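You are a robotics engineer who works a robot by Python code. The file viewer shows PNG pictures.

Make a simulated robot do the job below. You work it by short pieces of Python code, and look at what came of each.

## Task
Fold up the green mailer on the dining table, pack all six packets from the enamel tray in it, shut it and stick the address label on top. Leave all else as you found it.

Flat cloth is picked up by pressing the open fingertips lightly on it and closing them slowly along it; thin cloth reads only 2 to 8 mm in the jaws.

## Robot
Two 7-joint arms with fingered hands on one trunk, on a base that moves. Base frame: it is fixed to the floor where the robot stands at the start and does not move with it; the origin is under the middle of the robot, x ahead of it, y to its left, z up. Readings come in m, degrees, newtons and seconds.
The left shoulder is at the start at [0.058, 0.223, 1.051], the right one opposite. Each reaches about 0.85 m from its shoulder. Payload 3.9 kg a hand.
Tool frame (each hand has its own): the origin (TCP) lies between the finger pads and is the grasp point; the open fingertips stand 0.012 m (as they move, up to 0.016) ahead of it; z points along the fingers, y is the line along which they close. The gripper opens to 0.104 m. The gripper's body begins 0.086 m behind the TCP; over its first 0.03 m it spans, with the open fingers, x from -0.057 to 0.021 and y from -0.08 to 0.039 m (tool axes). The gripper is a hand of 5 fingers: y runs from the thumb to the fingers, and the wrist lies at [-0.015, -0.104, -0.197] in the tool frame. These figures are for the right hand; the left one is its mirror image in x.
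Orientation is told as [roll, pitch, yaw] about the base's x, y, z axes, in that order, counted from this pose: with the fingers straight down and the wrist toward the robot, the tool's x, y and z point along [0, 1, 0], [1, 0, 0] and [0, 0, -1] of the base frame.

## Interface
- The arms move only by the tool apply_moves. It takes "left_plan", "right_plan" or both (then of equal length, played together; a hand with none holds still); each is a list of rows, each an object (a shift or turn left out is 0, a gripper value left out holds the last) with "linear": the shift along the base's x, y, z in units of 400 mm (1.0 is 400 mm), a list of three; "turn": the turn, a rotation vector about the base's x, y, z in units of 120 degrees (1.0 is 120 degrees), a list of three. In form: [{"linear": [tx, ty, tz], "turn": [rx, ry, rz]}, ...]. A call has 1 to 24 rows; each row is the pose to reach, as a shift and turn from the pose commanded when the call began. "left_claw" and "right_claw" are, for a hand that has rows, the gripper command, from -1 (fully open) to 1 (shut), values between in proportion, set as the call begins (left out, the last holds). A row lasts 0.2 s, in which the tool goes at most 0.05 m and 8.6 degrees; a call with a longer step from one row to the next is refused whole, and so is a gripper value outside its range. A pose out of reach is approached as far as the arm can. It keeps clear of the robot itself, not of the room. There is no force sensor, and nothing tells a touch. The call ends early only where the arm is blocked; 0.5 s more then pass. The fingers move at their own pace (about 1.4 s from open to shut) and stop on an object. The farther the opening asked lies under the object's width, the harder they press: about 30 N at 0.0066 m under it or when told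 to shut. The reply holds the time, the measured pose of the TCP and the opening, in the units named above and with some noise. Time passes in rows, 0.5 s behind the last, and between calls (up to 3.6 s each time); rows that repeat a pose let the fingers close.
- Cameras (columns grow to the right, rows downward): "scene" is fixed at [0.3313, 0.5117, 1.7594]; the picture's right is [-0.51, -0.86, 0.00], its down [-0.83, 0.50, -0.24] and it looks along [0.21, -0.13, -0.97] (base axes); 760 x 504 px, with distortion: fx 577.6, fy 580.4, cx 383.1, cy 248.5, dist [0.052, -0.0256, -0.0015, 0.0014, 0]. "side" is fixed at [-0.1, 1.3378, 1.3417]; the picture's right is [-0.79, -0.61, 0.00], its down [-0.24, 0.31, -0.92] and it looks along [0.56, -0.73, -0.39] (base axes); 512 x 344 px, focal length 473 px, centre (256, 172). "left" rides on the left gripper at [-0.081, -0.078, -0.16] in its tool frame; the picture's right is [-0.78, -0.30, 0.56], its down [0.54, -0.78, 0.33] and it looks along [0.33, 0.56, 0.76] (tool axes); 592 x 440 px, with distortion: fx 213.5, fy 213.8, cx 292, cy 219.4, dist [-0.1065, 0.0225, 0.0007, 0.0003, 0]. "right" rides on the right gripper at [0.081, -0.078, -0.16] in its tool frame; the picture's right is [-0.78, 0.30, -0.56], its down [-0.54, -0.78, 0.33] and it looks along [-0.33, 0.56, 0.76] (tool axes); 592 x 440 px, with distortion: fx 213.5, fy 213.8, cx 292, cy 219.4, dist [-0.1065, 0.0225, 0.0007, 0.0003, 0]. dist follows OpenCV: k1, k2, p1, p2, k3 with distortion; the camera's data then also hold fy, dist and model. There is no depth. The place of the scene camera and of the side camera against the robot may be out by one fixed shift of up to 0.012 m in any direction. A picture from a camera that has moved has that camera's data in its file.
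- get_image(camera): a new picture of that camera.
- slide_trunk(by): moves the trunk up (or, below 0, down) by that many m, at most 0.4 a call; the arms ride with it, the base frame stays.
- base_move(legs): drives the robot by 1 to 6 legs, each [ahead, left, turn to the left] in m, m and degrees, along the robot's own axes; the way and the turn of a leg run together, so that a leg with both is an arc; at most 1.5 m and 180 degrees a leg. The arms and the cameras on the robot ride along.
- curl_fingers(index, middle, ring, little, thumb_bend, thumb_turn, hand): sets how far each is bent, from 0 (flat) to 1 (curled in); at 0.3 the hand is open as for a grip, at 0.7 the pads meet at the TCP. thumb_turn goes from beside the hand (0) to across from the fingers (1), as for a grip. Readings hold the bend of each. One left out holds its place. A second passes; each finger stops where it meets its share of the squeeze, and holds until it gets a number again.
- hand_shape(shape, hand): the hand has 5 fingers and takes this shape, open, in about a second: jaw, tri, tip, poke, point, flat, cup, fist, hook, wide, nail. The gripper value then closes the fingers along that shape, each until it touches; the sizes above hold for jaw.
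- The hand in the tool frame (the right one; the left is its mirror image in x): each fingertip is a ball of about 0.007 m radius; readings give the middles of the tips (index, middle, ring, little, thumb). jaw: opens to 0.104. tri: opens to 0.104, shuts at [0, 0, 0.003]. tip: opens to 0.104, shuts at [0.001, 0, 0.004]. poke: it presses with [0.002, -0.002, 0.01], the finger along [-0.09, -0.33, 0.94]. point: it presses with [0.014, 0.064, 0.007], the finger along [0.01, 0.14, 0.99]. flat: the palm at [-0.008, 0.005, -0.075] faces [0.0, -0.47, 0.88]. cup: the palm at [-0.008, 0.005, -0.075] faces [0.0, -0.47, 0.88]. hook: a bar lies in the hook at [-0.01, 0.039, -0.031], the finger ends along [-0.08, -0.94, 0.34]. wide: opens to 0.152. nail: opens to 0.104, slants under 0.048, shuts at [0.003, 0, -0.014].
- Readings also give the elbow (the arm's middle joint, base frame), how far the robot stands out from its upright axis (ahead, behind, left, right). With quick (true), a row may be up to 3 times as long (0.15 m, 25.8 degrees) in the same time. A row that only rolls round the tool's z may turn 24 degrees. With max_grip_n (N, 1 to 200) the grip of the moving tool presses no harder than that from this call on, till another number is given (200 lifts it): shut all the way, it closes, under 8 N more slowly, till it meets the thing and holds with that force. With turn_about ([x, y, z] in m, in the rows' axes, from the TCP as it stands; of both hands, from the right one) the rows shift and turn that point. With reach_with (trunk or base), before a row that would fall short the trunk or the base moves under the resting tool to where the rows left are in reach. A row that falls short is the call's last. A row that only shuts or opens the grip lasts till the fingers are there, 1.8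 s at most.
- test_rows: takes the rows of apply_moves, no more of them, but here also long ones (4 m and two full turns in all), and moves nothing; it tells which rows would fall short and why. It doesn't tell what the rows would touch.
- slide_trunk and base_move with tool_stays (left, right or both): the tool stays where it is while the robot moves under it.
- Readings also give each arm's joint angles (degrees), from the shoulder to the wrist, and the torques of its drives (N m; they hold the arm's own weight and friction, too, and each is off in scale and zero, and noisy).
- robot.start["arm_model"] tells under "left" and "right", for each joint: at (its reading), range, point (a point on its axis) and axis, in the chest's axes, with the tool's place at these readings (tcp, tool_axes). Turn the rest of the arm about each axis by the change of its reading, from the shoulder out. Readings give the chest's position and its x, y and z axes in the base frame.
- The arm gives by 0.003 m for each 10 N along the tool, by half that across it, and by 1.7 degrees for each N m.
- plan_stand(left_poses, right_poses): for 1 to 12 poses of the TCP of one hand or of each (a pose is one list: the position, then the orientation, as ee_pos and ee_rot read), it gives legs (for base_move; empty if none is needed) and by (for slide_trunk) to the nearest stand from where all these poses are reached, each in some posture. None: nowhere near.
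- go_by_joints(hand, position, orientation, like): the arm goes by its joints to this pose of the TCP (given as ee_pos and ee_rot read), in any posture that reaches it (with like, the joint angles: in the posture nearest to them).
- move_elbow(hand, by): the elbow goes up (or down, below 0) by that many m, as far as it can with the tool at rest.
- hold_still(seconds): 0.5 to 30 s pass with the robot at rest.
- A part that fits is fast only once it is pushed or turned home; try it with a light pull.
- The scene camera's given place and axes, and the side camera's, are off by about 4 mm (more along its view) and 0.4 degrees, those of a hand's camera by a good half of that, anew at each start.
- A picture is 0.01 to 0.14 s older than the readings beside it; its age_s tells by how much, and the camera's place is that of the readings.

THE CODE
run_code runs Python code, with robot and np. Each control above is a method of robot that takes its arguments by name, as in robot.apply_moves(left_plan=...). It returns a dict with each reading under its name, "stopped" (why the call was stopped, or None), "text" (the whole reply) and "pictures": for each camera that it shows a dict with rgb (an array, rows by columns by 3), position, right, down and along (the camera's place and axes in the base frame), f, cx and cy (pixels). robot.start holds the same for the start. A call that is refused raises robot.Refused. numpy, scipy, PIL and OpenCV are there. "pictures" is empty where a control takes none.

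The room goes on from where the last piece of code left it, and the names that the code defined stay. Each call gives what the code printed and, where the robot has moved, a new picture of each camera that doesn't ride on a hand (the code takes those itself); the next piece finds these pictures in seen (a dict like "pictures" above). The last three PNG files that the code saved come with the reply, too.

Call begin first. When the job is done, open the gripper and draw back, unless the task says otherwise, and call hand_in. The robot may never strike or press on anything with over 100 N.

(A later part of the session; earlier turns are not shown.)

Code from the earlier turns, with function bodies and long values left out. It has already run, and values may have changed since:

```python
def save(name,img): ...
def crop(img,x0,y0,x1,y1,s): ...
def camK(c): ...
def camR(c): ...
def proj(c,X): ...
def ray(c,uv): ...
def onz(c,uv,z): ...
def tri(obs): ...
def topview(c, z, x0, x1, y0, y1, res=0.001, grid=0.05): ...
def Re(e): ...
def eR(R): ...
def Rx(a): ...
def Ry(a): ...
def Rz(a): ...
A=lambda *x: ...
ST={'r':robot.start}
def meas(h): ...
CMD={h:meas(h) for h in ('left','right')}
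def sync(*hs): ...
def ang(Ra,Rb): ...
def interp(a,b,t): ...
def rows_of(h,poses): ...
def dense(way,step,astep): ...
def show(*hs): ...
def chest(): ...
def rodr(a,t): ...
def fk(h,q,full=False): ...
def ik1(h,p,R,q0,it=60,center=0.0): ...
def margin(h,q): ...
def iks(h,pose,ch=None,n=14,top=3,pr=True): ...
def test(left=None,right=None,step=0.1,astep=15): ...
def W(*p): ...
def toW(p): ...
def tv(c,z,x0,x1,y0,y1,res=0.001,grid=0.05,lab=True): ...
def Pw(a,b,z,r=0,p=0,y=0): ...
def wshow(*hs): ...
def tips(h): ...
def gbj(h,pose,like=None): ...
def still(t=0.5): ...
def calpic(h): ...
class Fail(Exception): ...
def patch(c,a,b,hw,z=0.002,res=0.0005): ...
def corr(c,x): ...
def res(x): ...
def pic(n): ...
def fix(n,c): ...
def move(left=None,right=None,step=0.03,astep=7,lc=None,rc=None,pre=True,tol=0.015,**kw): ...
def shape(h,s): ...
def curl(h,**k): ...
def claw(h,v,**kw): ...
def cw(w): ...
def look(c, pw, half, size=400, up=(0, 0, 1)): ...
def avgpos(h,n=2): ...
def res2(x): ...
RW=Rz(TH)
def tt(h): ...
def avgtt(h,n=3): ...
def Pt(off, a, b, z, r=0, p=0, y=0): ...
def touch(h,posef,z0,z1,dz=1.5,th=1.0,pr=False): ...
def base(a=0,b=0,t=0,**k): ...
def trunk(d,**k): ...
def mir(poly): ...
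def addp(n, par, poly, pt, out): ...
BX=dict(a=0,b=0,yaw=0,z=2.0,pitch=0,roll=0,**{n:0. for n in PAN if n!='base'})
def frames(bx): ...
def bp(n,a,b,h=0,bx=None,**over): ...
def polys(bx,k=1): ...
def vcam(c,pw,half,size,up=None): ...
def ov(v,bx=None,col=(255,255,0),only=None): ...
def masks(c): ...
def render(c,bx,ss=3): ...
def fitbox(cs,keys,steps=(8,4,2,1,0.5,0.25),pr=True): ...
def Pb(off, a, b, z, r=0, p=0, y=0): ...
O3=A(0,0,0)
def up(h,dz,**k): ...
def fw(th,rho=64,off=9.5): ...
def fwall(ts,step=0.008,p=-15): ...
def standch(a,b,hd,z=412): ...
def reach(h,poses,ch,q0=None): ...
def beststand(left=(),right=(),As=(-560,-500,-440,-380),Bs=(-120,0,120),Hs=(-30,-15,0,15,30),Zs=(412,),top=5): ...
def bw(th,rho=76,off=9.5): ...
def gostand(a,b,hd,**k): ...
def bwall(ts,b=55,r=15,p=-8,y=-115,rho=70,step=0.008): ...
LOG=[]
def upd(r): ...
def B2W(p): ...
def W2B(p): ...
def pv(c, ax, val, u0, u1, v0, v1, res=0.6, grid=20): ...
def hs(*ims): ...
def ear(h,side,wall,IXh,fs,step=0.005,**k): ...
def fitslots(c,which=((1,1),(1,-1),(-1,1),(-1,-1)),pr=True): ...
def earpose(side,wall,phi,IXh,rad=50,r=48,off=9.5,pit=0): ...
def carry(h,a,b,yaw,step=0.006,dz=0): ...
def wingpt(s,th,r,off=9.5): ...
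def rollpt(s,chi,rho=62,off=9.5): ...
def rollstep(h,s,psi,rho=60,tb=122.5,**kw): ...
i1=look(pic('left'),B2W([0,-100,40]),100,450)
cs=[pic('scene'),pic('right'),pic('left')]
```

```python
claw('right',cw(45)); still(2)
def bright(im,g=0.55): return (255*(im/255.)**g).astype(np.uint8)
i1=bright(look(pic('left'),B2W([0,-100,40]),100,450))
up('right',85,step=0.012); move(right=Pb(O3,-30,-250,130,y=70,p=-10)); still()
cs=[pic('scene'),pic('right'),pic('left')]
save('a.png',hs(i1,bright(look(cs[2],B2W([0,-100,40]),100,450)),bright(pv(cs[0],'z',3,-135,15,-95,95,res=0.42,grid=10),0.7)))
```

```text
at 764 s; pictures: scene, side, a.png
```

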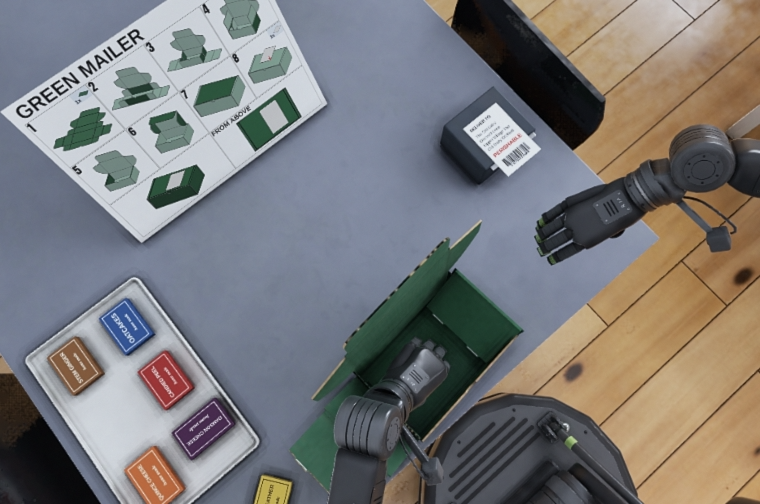

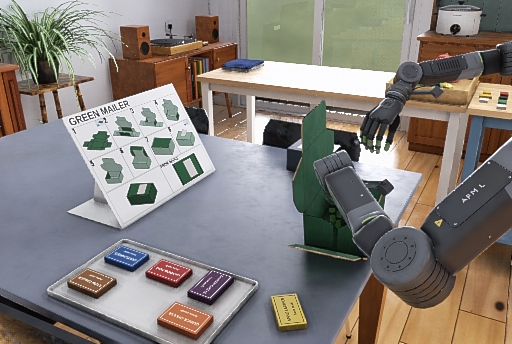

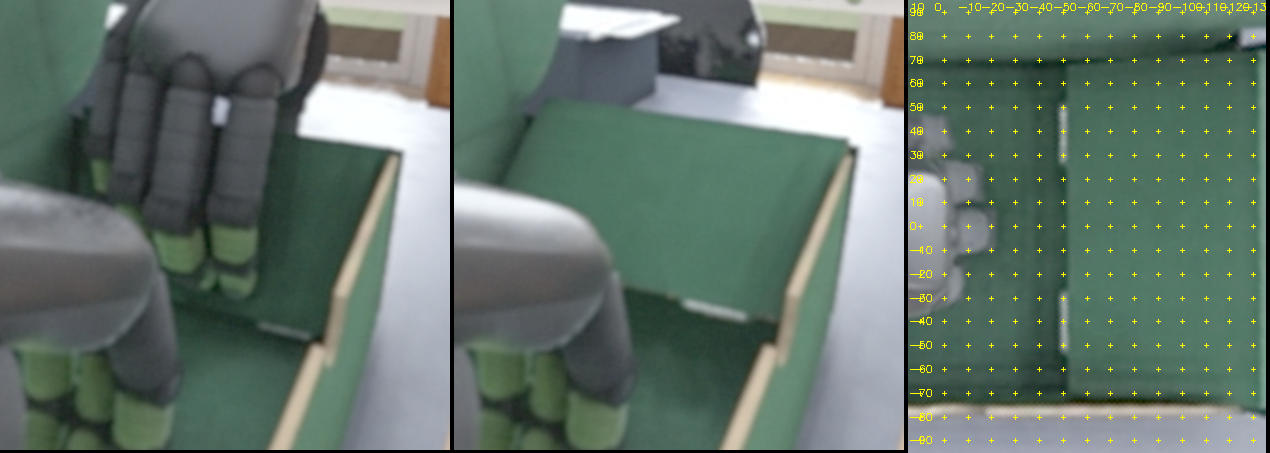

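```python
BX.update(oR=86,sR=62,iR=62); fitbox([cs[0],pic('side')],['a','b','yaw'])
save('b.png',bright(pv(cs[0],'z',82,-150,150,-95,95,res=0.4,grid=10),0.7))
move(right=Pb(A(0,0,3.5),-10,-90,125,p=-8,y=90),rc=cw(66)); still()
move(right=Pb(A(0,0,3.5),-10,-87,85,p=-8,y=90),step=0.01)
for psi,rho in ((25,60),(40,60),(52,61),(64,62),(76,62)): rollstep('right',-1,psi,rho)
move(right=Pb(A(0,0,3.5),-10,-110,24,p=0,y=90),rc=1,step=0.003,max_grip_n=30); still(1); print(ST['r']['right_width'],np.round(W2B(tips('right')))); wshow('right')
up('left',115,tol=0.03,step=0.015); 
move(left=Pb(O3,45,40,110,p=12,y=-80)) if 0 else None
still(); cl=pic('left')
save('a.png',hs(bright(look(cl,B2W([0,-105,30]),90,600))))
```

```text
{'a': -90.5, 'b': -8.2, 'yaw': 6.3} 19476
25 want 49 70 59 got [-50.  70.] [-125.   65.] 0.0599 err [3. 0. 0.]
40 want 55 55 53 got [-62.  54.] [-120.   56.] 0.0422 err [ 1. -2. -1.]
52 want 61 43 46 got [-62.  42.] [-124.   47.] 0.0468 err [ 1.  0. -1.]
64 want 70 33 37 got [-81.  35.] [-119.   39.] 0.0305 err [ 4. -4.  0.]
76 want 82 26 26 got [-86.  26.] [-116.   30.] 0.0209 err [ 1. -0. -0.]
0.0113 [[ -10.  -97.   26.]
 [   2.  -97.   27.]
 [  19.  -97.   29.]
 [  35.  -98.   40.]
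 [  -8. -115.   29.]]
right [ -87.5 -117.3   28.8] [-0.  -0.1 96.9] err [1.  1.4 1.3] 0.7 w 0.0113 q [ 67  42 -88  93 102 -52 -58] el [-251 -441  303]
at 779 s; pictures: scene, side, b.png, a.png
```

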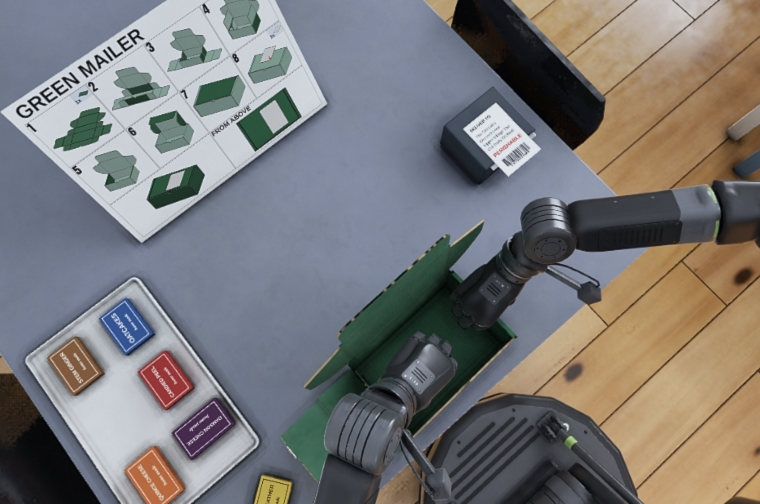

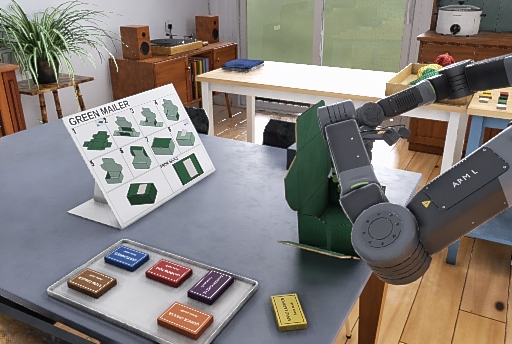

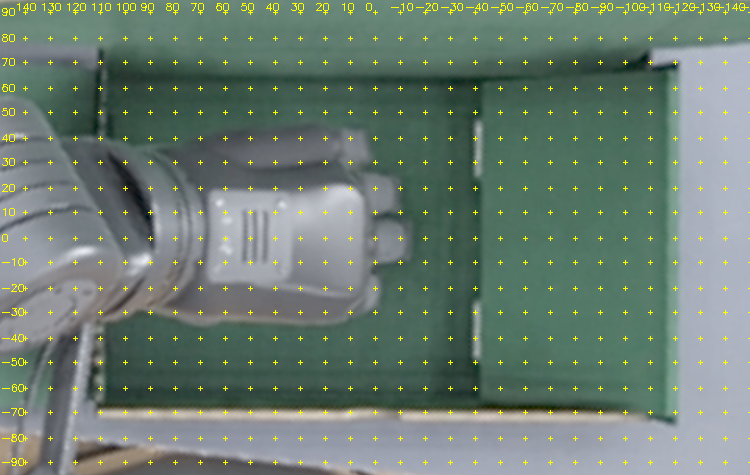

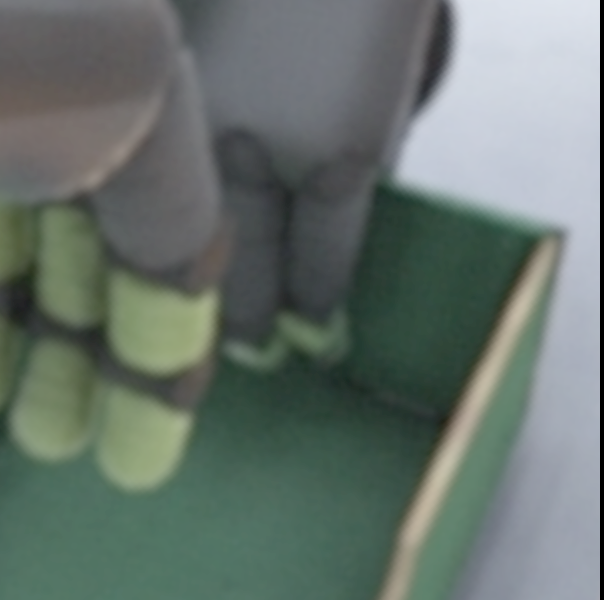

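```python
BX.update(oR=90,sR=90,iR=90); fitbox([pic('scene'),pic('side')],['a','b','yaw','B'])
move(left=Pb(O3,5,40,125,y=-85)); move(left=Pb(O3,5,40,25,y=-85),step=0.015); still()
c1=pic('left')
for k in range(3):
    up('right',-2.5,pre=False); still(); print(np.round((meas('right')[0]-CMD['right'][0])*1000,1),ST['r']['right_width'],np.round(W2B(tips('right'))[[1,4]],1).tolist())
c2=pic('left')
save('a.png',hs(*[bright(pv(c,'b',-105,-80,40,-20,100,res=0.25,grid=10),0.7) for c in (c1,c2)]))
```

```text
{'a': -82.5, 'b': -6.2, 'yaw': 2.8, 'B': 86.5} 20813
[2.4 1.  4.4] 0.0105 [[1.8, -100.1, 27.3], [-7.4, -119.4, 28.5]]
[2.2 2.1 5.7] 0.0107 [[1.8, -99.8, 27.5], [-7.4, -118.2, 27.3]]
[-0.4  1.5  6.7] 0.0114 [[-0.3, -99.3, 25.4], [-9.1, -118.7, 25.8]]
at 786 s; pictures: scene, side, a.png
```

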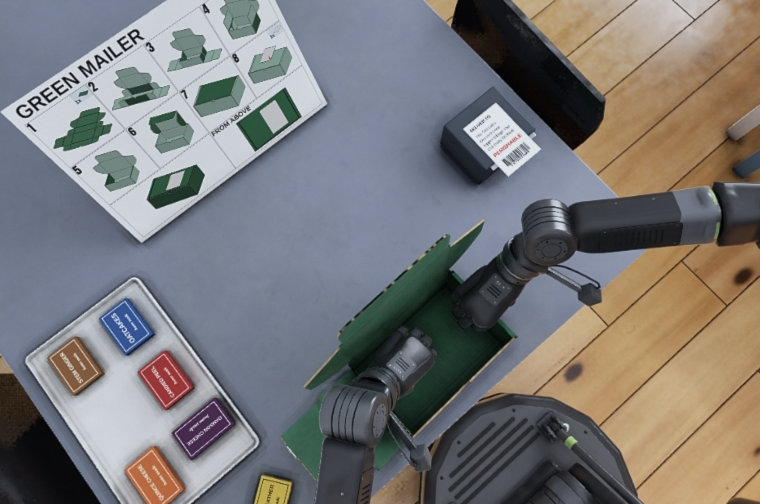

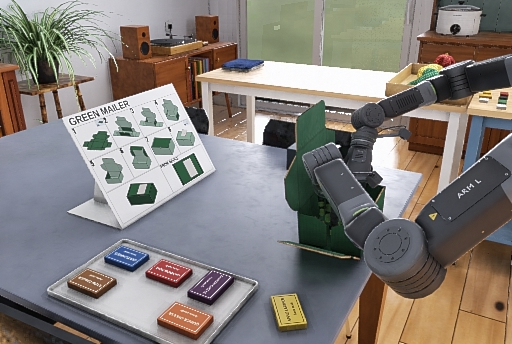

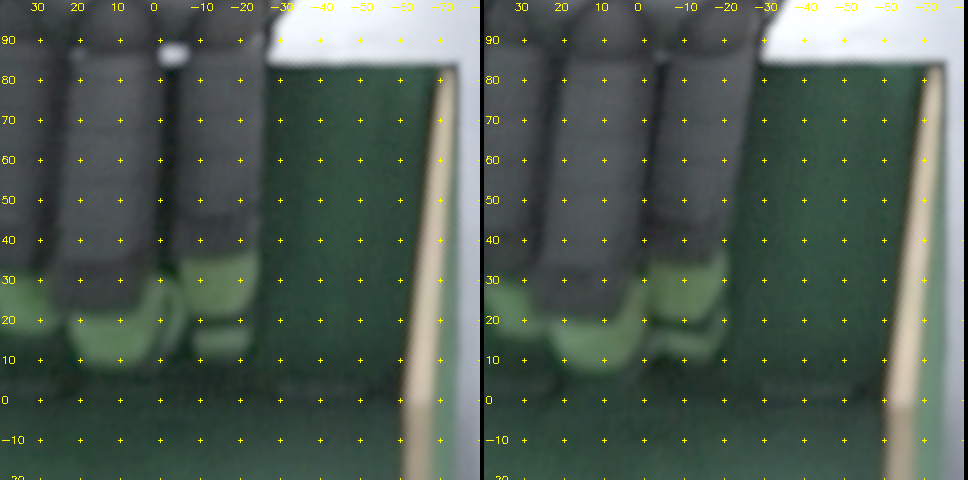

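```python
up('right',5,pre=False); claw('right',cw(35)); still(1.5)
c1=pic('left'); print(np.round(W2B(tips('right'))[[1,4]],1).tolist())
save('a.png',hs(bright(pv(c1,'b',-105,-80,40,-20,100,res=0.25,grid=10),0.7),bright(pv(pic('scene'),'z',3,-135,15,-95,95,res=0.4,grid=10),0.7)))
```

```text
[[-1.8, -87.8, 21.9], [-9.6, -139.5, 22.8]]
at 790 s; pictures: scene, side, a.png
```

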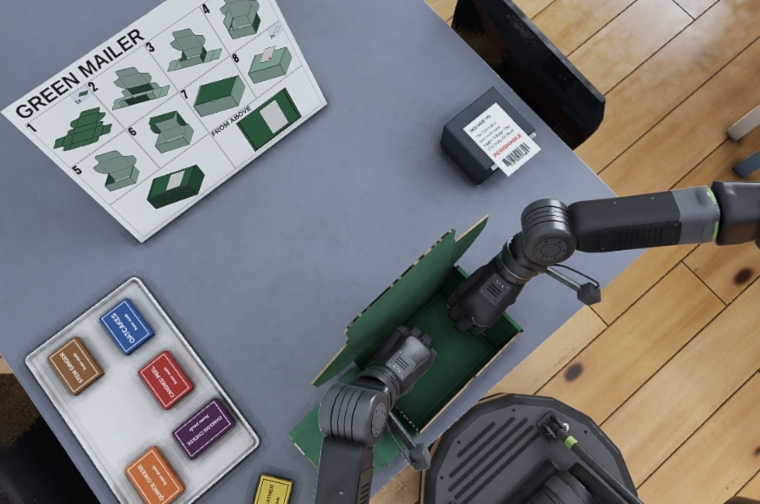

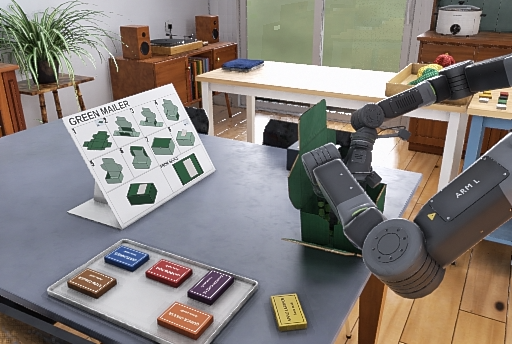

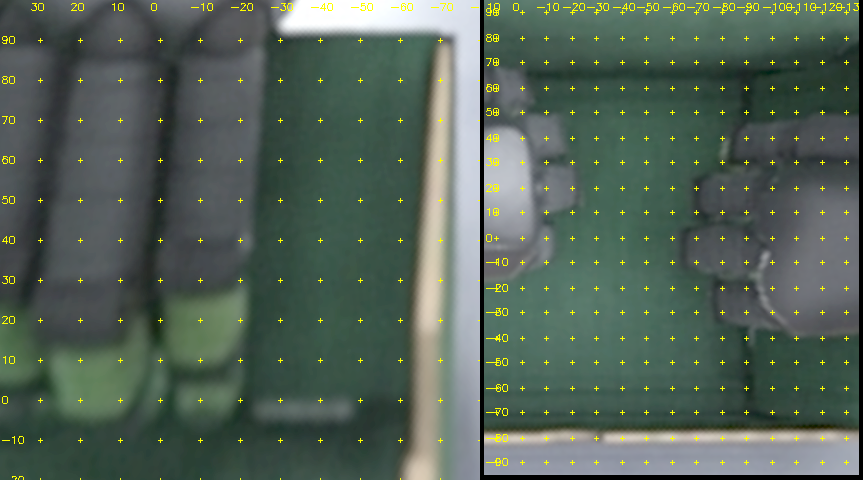

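```python
for t in (489,684,755,779,786):
    l=min(LOG,key=lambda l:abs(l['time_s']-t)); print(l['time_s'],l['right_width'],l['right_bend'],np.round(np.array(l['right_fingertips'])*1000).astype(int).tolist())
claw('right',1,max_grip_n=60); still(1.5); l=ST['r']; print(l['right_width'],l['right_bend'],np.round(tt('right')).astype(int).tolist())
fitbox([pic('scene'),pic('side')],['a','b','yaw'])
cr=pic('right'); cl=pic('left'); cs_=pic('scene')
save('a.png',hs(bright(look(cr,B2W([-66,-110,70]),40,480),0.7),bright(pv(cl,'b',-105,-80,40,-20,100,res=0.25,grid=10),0.6),bright(pv(cs_,'z',3,-140,-60,-95,95,res=0.4,grid=10),0.6)))
```

```text
489.0 0.0 [0.7, 0.71, 0.72, 0.71, 0.72, 1.0] [[6, 8, 3], [-12, 2, 3], [-27, 0, 0], [-42, 3, -12], [2, -6, 2]]
683.7 0.0 [0.7, 0.71, 0.72, 0.72, 0.7, 1.0] [[5, 7, 4], [-10, 3, 4], [-27, 0, 0], [-42, 2, -11], [0, -7, 3]]
755.1 0.0129 [0.68, 0.67, 0.66, 0.67, 0.67, 1.0] [[7, 12, 4], [-11, 13, 2], [-27, 15, -1], [-43, 14, -12], [0, -7, 1]]
778.8 0.0105 [0.69, 0.69, 0.69, 0.7, 0.66, 1.0] [[2, 10, 3], [-11, 10, 2], [-27, 9, -1], [-42, 11, -13], [0, -8, 1]]
785.9 0.0114 [0.7, 0.7, 0.7, 0.7, 0.67, 1.0] [[0, 10, 2], [-12, 10, 1], [-27, 9, -1], [-43, 9, -12], [-2, -8, 1]]
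0.0077 [0.7, 0.7, 0.7, 0.7, 0.65, 1.0] [[6, 8, 5], [-11, 9, 2], [-27, 8, -1], [-43, 7, -12], [-1, -11, 1]]
{'a': -86.0, 'b': -8.8, 'yaw': 4.5} 19847
at 793 s; pictures: scene, side, a.png
```

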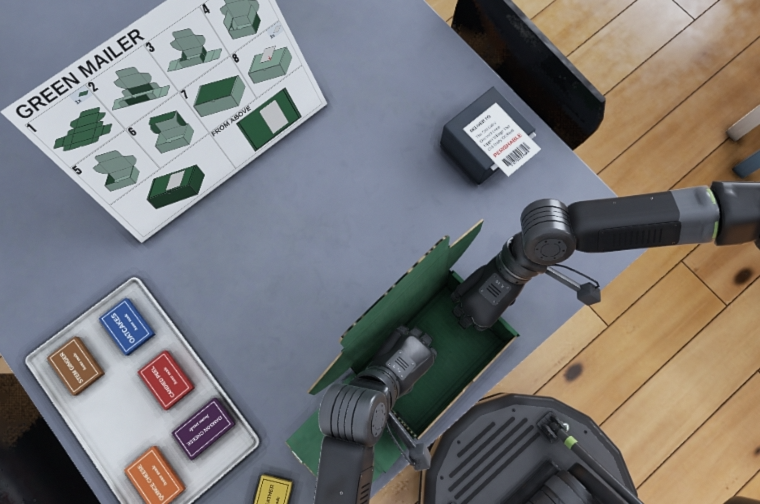

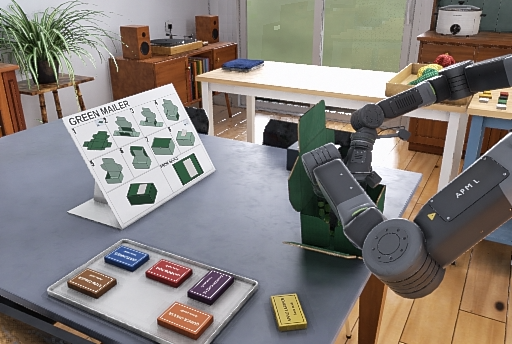

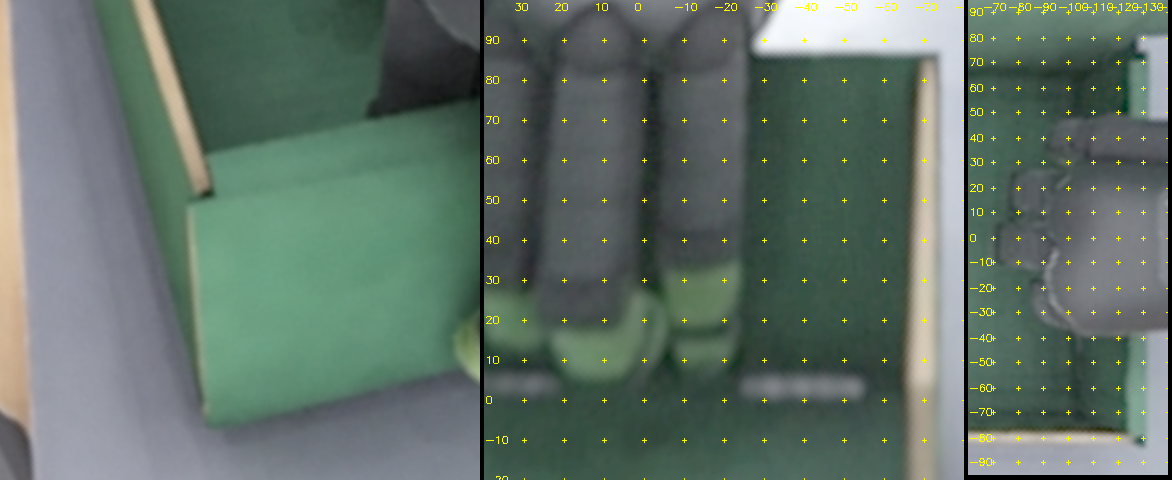

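```python
claw('right',cw(40),max_grip_n=30); still(1.5)
c1=pic('left')
up('right',95,step=0.012); move(right=Pb(O3,-30,-250,130,y=70,p=-10)); still()
cs=[pic('scene'),pic('right'),pic('left')]; fitbox([cs[0],pic('side')],['a','b','yaw','B'])
save('a.png',hs(bright(look(c1,B2W([0,-100,40]),100,450)),bright(look(cs[2],B2W([0,-100,40]),100,450)),bright(pv(cs[0],'z',3,-135,15,-95,95,res=0.42,grid=10),0.7)))
```

```text
{'a': -78.5, 'b': -18.2, 'yaw': 2.0, 'B': 86.5} 20187
at 801 s; pictures: scene, side, a.png
```

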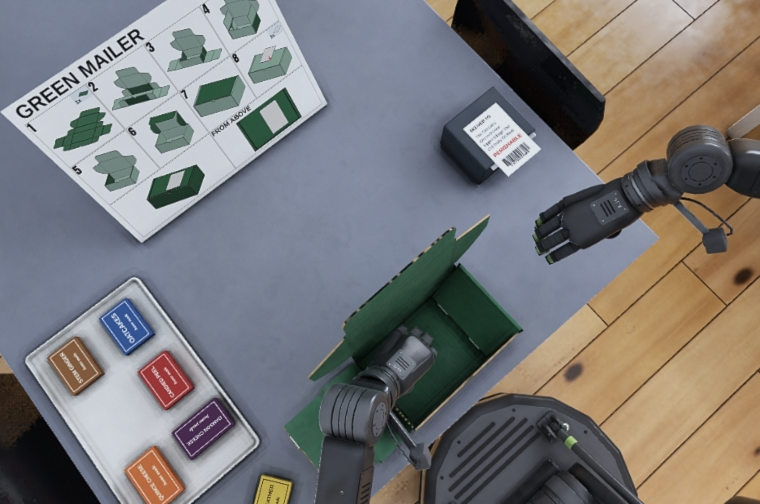

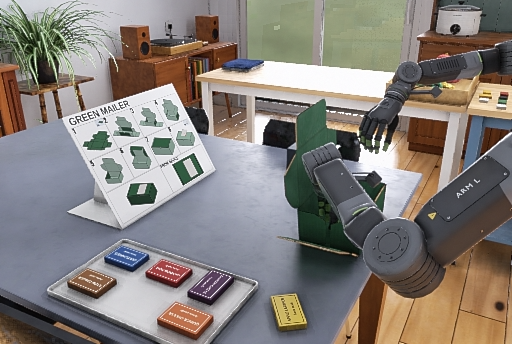

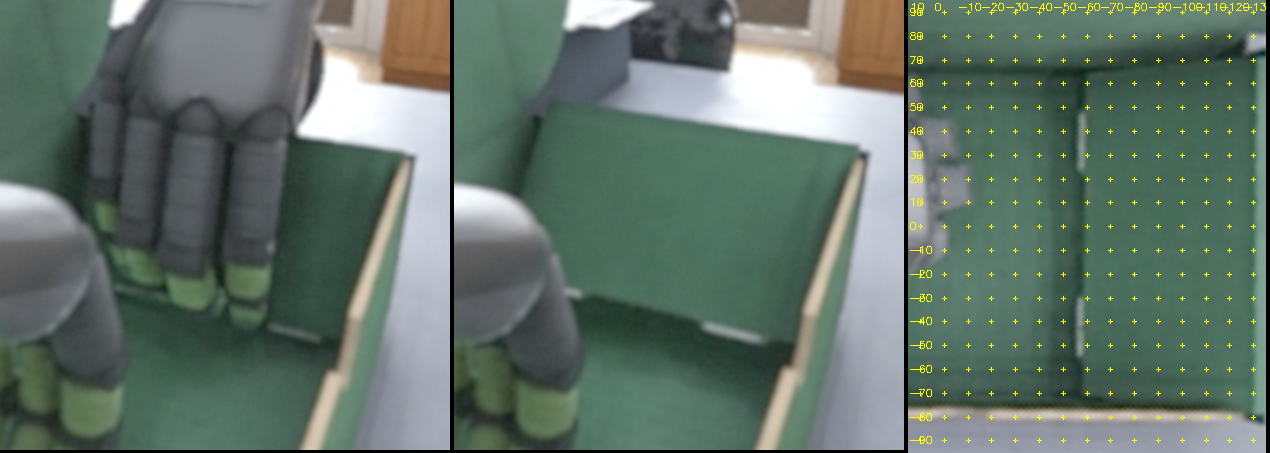

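```python
move(left=Pb(O3,-5,45,25,y=-88),step=0.01); move(left=Pb(O3,-5,45,8,y=-88),step=0.006,tol=0.03)
move(right=Pb(A(0,0,3.5),-10,-90,125,p=-8,y=90),rc=cw(66)); still()
move(right=Pb(A(0,0,3.5),-10,-87,82,p=-8,y=90),step=0.01)
for psi,rho in ((35,60),(50,60),(64,60),(76,58)): rollstep('right',-1,psi,rho)
move(right=Pb(A(0,0,3.5),-10,-111,32,p=-3,y=92),rc=1,step=0.003,max_grip_n=55); still(1)
def rep(h): print(ST['r'][h+'_width'],np.round(W2B(tips(h))[[1,4]],1).tolist(),'err',np.round((meas(h)[0]-CMD[h][0])@RW*1000,1),round(ang(meas(h)[1],CMD[h][1]),1))
def wallview(c,s=-1): return bright(pv(c,'b',s*105,-80,40,-15,100,res=0.3,grid=10),0.6)
rep('right'); ims=[wallview(pic('left'))]
for z,p in ((27,2),(20,6),(13,8)):
    move(right=Pb(A(0,0,3.5),-10,-111,z,p=p,y=92),step=0.003,astep=2,tol=0.03); still(); rep('right'); ims.append(wallview(pic('left')))
save('a.png',hs(*ims))
```

```text
35 want 52 60 55 got [-52.  58.] [-124.   59.] 0.0568 err [ 2.  1. -1.]
50 want 61 46 47 got [-58.  46.] [-122.   49.] 0.0484 err [ 1.  2. -0.]
64 want 71 35 36 got [-71.  34.] [-123.   38.] 0.036 err [ 1.  1. -1.]
76 want 83 30 25 got [-89.  31.] [-110.   35.] 0.0197 err [ 1. -1. -1.]
0.0113 [[1.5, -95.4, 31.7], [-10.6, -112.9, 33.9]] err [ 2.1  2.4 -1.4] 0.3
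0.0124 [[2.4, -93.9, 31.3], [-10.7, -112.8, 33.3]] err [2.4 3.  3. ] 0.5
0.0124 [[0.9, -95.8, 28.4], [-11.3, -113.3, 33.4]] err [0.7 2.7 9.1] 0.5
0.0118 [[2.1, -95.5, 25.8], [-10.8, -112.8, 30.7]] err [ 1.2  3.  13.3] 1.0
at 820 s; pictures: scene, side, a.png
```

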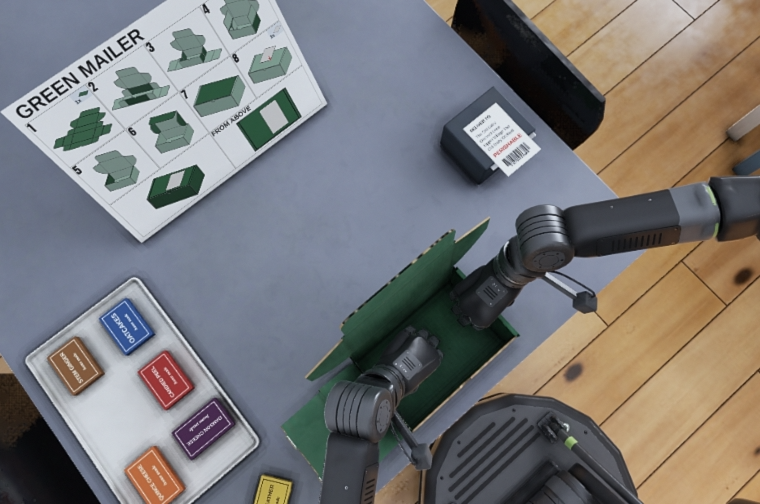

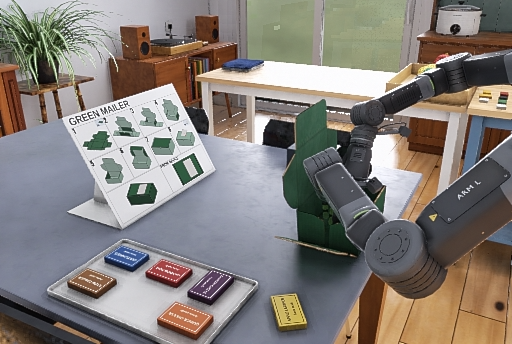

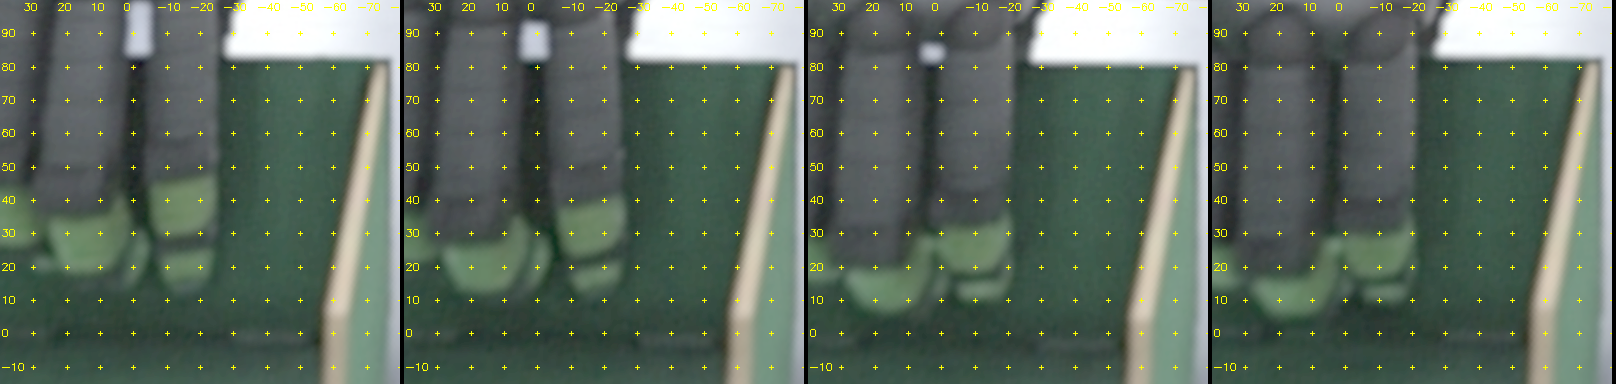

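```python
def avgpic(n,k=4):
    cs=[pic(n) for i in range(k)]; c=dict(cs[0]); c['rgb']=np.mean([x['rgb'] for x in cs],0).astype(np.uint8); return c
cs_=avgpic('scene'); fitbox([cs_,pic('side')],['a','b','yaw'])
up('left',110,tol=0.03,step=0.015); move(left=Pb(O3,10,50,135,p=10,y=-50)); still()
cl=avgpic('left'); cr=avgpic('right')
print(W2B(toW(cl['position'])*1000),W2B(toW(cr['position'])*1000))
save('a.png',hs(bright(pv(cs_,'z',3,-140,-70,-85,85,res=0.3,grid=10),0.6),bright(pv(cl,'z',3,-140,-70,-85,85,res=0.3,grid=10),0.6),bright(pv(cl,'z',85,-140,-70,-85,85,res=0.3,grid=10),0.8),bright(pv(cs_,'z',85,-140,-70,-85,85,res=0.3,grid=10),0.8),bright(pv(cr,'z',85,-140,-70,-85,85,res=0.3,grid=10),0.8)))
```

```text
{'a': -79.5, 'b': -13.0, 'yaw': 1.1} 19127
[-85.1492  38.1961 305.4546] [ -86.2112 -174.6823  197.2425]
at 825 s; pictures: scene, side, a.png
```

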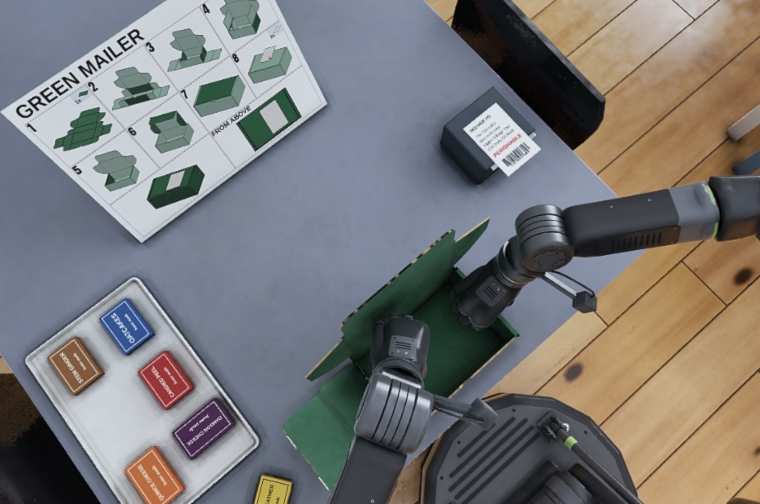

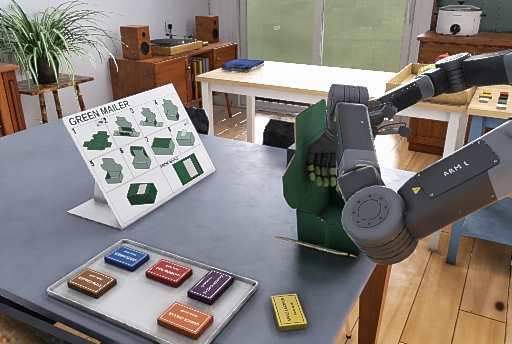

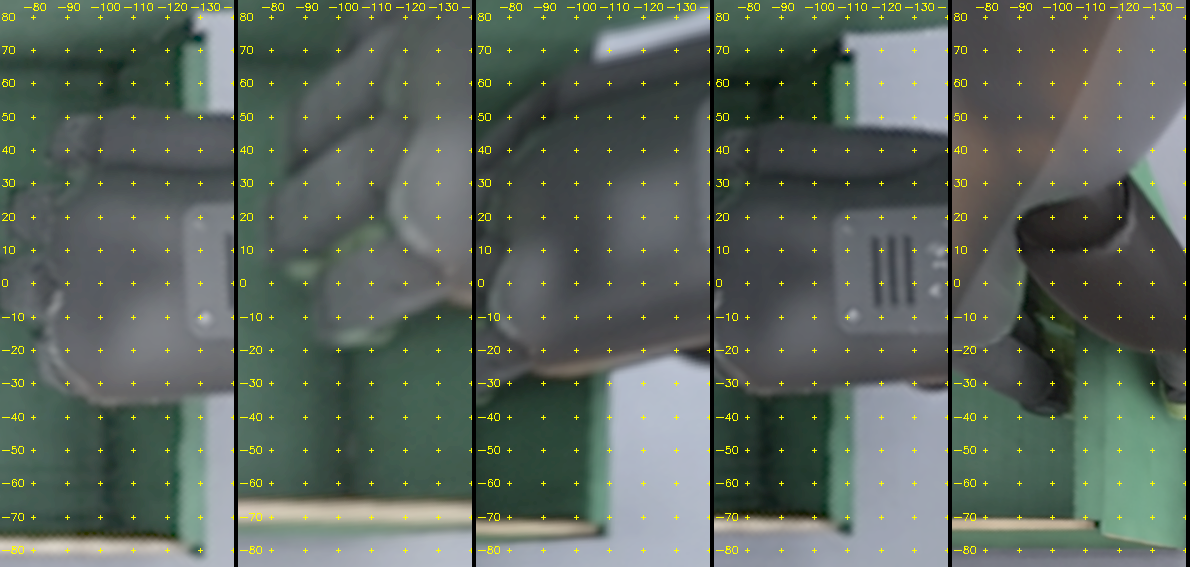

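```python
move(right=Pb(A(0,0,3.5),-9,-113,29,p=5,y=92.5),step=0.004,astep=2,tol=0.03); still(); rep('right')
shape('left','point'); still(1); IP=avgtt('left',2)[0]; print(IP)
way=[Pb(IP,-60,-20,160,p=15,y=-40),Pb(IP,-54,-106,130,p=22,y=-35),Pb(IP,-54,-106,100,p=22,y=-35)]
print(reach('left',way,chest(),np.array(ST['r']['left_joint angles'])))
move(left=way,step=0.02); still(); print(np.round(W2B(tips('left')[0]),1))
cr=avgpic('right',2)
save('a.png',hs(look(cr,B2W([-55,-108,90]),50,500),look(pic('left'),B2W([-55,-108,90]),60,500)))
```

```text
0.0111 [[2.1, -99.4, 27.8], [-10.2, -116.7, 32.3]] err [ 0.6  1.5 -0.4] 0.2
[-14.5  61.5  -0.1]
[16.7691 34.2907 33.7958]
[ -53.5 -106.8  101.2]
at 835 s; pictures: scene, side, a.png
```

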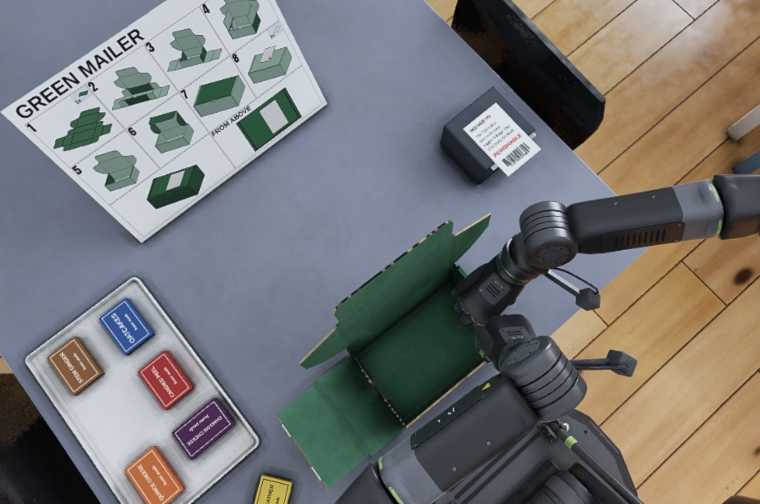

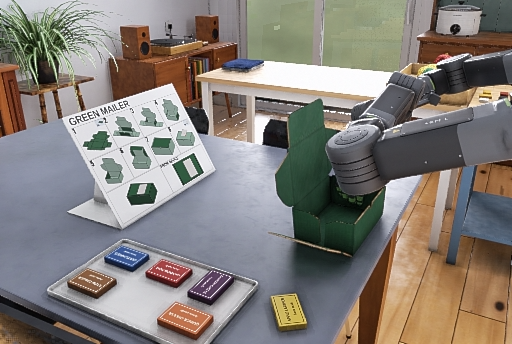

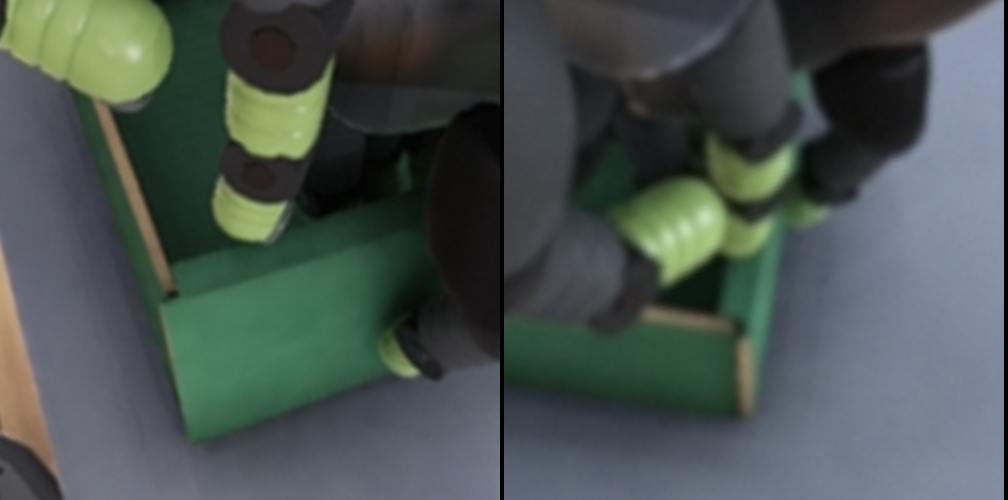

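```python
cl=avgpic('left'); cr=avgpic('right'); pc=B2W([-68,-110,84])
fitbox([pic('scene'),pic('side')],['a','b','yaw','B'])
vl=vcam(cl,pc,22,550,up=(0,0,1)); vr=vcam(cr,pc,22,550,up=(0,0,1))
save('a.png',hs(bright(vl['rgb'],0.8),bright(vr['rgb'],0.8)))
```

```text
{'a': -74.2, 'b': -14.5, 'yaw': -1.6, 'B': 84.2} 17237
at 835 s; pictures: a.png
```

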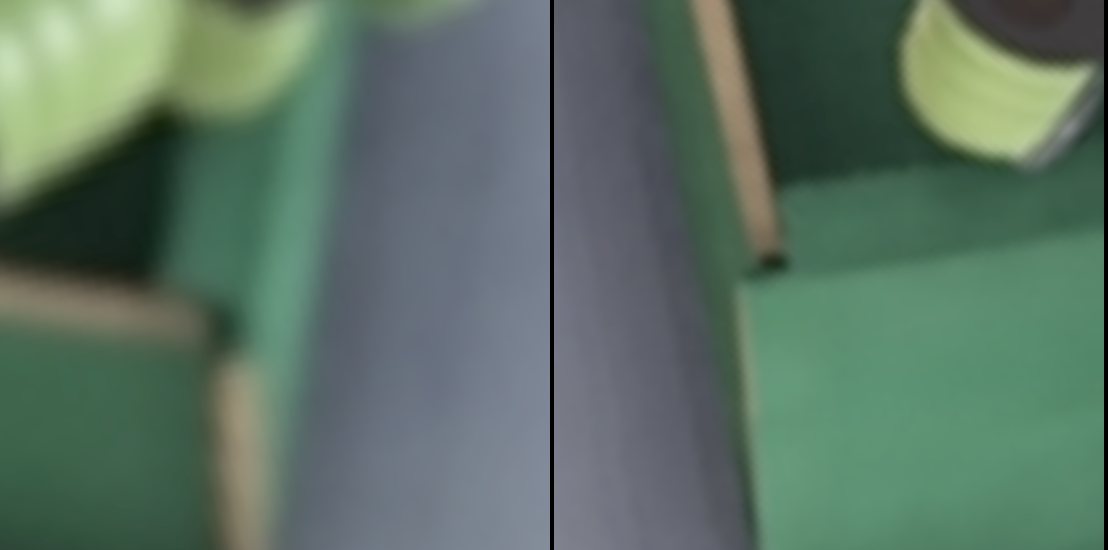

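```python
X,e=tri([(vl,(207,322)),(vr,(770-554,252))]); print(W2B(toW(X)*1000),e)
X2,e=tri([(vl,(235,352)),(vr,(745-554,280))]); print(W2B(toW(X2)*1000),e)
q=W2B(toW(X)*1000); bb=q[1]+2.5
ims=[]
for z in (97,93,90,86,82,78):
    move(left=Pb(IP,-54,bb,z,p=22,y=-32),step=0.003,tol=0.03); still(); print(z,np.round(W2B(tips('left')[0]),1),np.round(tt('left')[0]),np.round((meas('left')[0]-CMD['left'][0])*1000,1),ST['r']['right_width'])
    if z in (97,86,78): ims.append(bright(look(avgpic('right',2),pc,25,420),0.8))
save('a.png',hs(*ims))
```

```text
[ -71.8547 -106.7853   81.1651] [array([0.2, 0.8]), array([ 0.6, -0.5])]
[ -74.4037 -109.4697   81.9669] [array([0.5, 1.5]), array([ 1.1, -1. ])]
97 [ -53.4 -103.1   97.5] [-14.  62.  -0.] [0.5 1.3 0.5] 0.0101
93 [ -52.5 -102.5   94.6] [-14.  62.  -0.] [1.4 2.2 1.5] 0.0101
90 [ -52.  -103.6   94.1] [-12.  60.  -0.] [ 1.8 -0.9  2.8] 0.0101
86 [ -52.6 -103.5   93.8] [-13.  61.   1.] [ 1.  -0.1  7. ] 0.0101
82 [ -53.4 -105.2   92.7] [-14.  62.   0.] [-0.  -0.6  9.1] 0.0097
78 [ -52.  -108.2   93.1] [-14.  62.   0.] [ 1.6 -3.  12.3] 0.0097
at 842 s; pictures: scene, side, a.png
```

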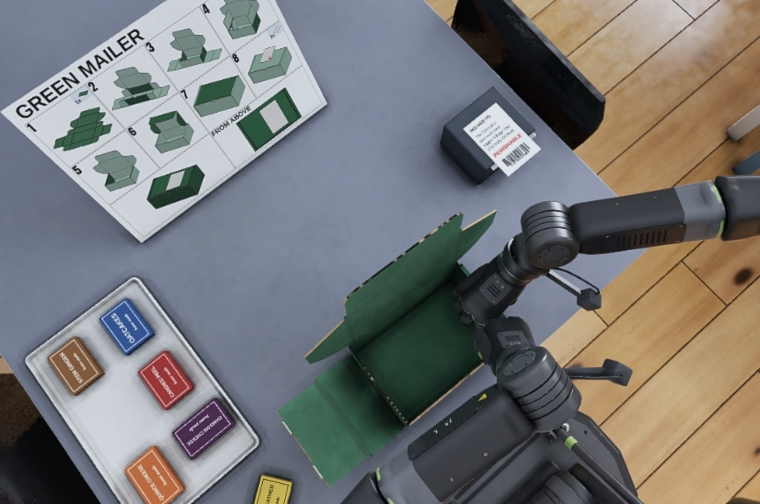

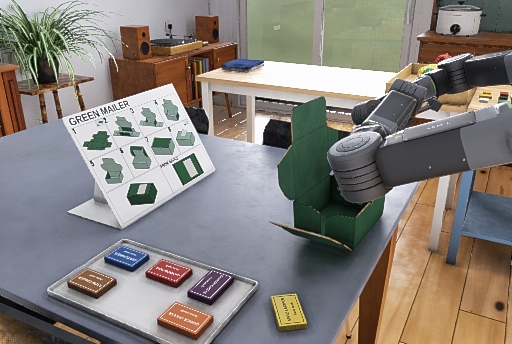

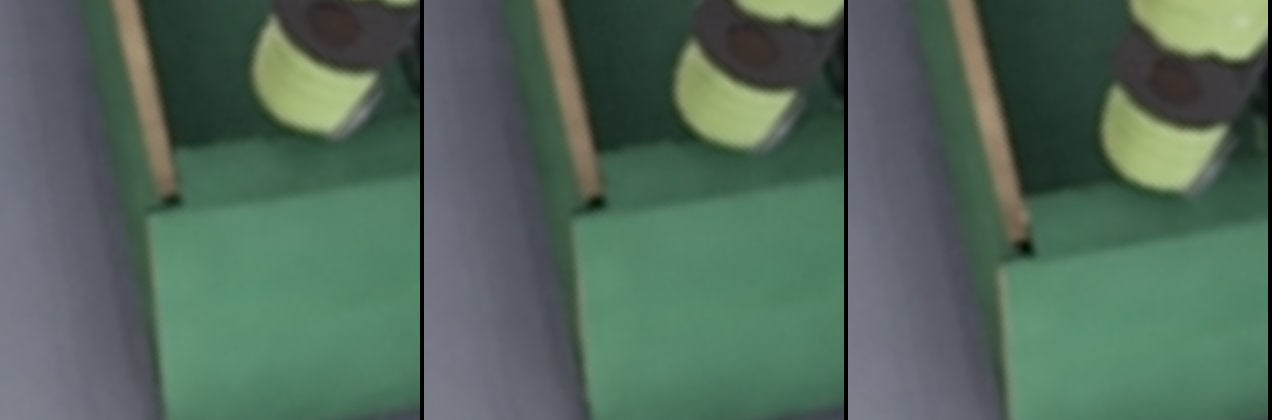

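```python
move(left=Pb(IP,-54,bb,110,p=22,y=-32),step=0.005,tol=0.03); move(left=Pb(IP,-50,0,150,p=10,y=-55)); still()
c0=avgpic('scene',2)
claw('right',cw(36),max_grip_n=30); still(1.5); c=avgpic('scene',2); fitbox([c,pic('side')],['a','b','yaw','B'])
save('a.png',hs(bright(pv(c0,'z',3,-140,-40,-85,85,res=0.35,grid=10),0.6),bright(pv(c,'z',3,-140,-40,-85,85,res=0.35,grid=10),0.6),bright(look(pic('left'),B2W([-20,-100,30]),80,480))))
```

```text
{'a': -72.2, 'b': -16.5, 'yaw': -3.9, 'B': 84.2} 17632
at 850 s; pictures: scene, side, a.png
```

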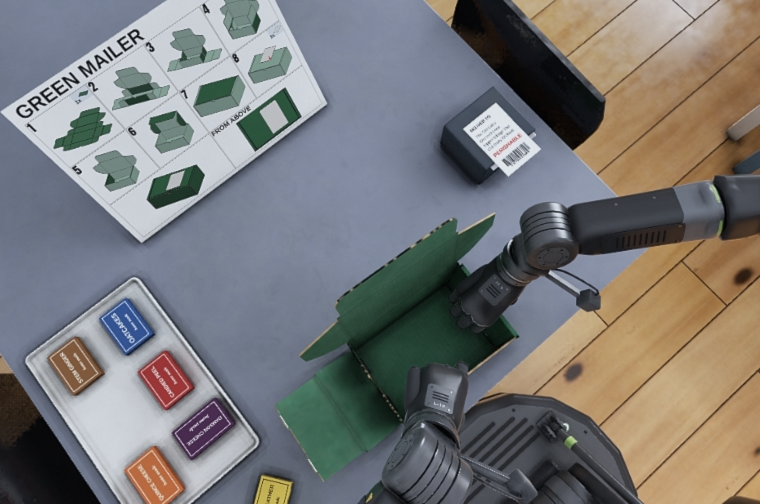

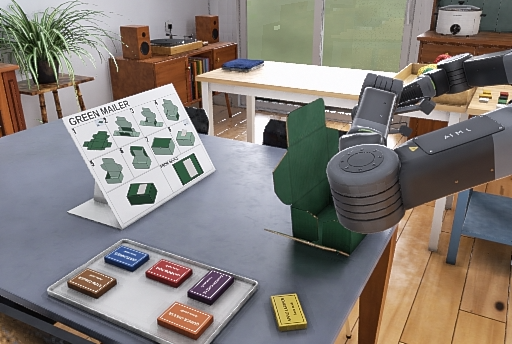

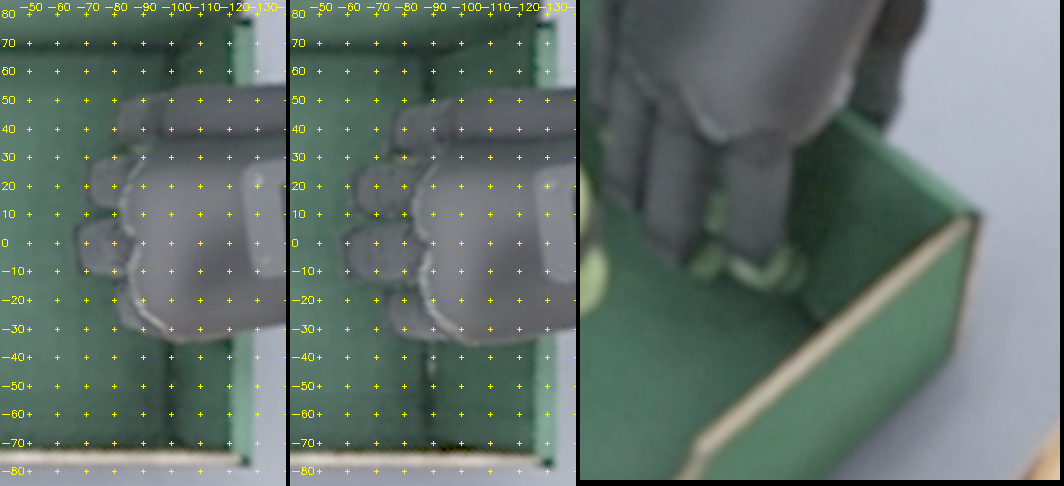

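```python
def yawof(h): return eR(RW.T@CMD[h][1])[2]
print(np.round(W2B(tips('right'))))
move(right=Pb(A(0,0,3.5),-10,-112,24,p=0,y=93),step=0.004,astep=2)
for z in (20,17,14):
    move(right=Pb(A(0,0,3.5),-10,-112,z,p=0,y=93),step=0.003,pre=False); still(); rep('right')
claw('right',1,max_grip_n=45); still(1); rep('right')
fitbox([pic('scene'),pic('side')],['a','b','yaw','B'])
move(left=[Pb(IP,-30,150,175,p=0,y=-70),Pb(IP,30,260,150,p=-15,y=-80)]); 
way=[Pb(IP,112,230,110,p=-20,y=-95),Pb(IP,112,90,72,p=-20,y=-100)]
print(reach('left',way,chest(),np.array(ST['r']['left_joint angles'])))
save('a.png',bright(pv(avgpic('scene',2),'z',3,-140,140,-85,105,res=0.35,grid=10),0.6))
```

```text
[[ -16.  -87.   26.]
 [   2.  -84.   27.]
 [  19.  -81.   30.]
 [  31.  -77.   42.]
 [  -3. -136.   32.]]
0.0351 [[1.1, -85.2, 18.5], [-7.9, -136.8, 19.5]] err [ 1.1  0.9 -1.5] 0.4
0.0351 [[0.5, -87.0, 15.6], [-8.6, -138.5, 16.6]] err [ 0.3 -0.8 -1.4] 0.3
0.0347 [[-0.6, -85.0, 13.5], [-9.6, -136.5, 14.5]] err [-0.6  1.3 -0.5] 0.4
0.0134 [[-0.8, -96.8, 13.3], [-12.4, -114.0, 17.4]] err [-0.4  1.3 -0.5] 0.2
{'a': -62.2, 'b': -14.5, 'yaw': -9.1, 'B': 84.2} 17378
[-60.2828 -44.5709]
at 860 s; pictures: scene, side, a.png
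```

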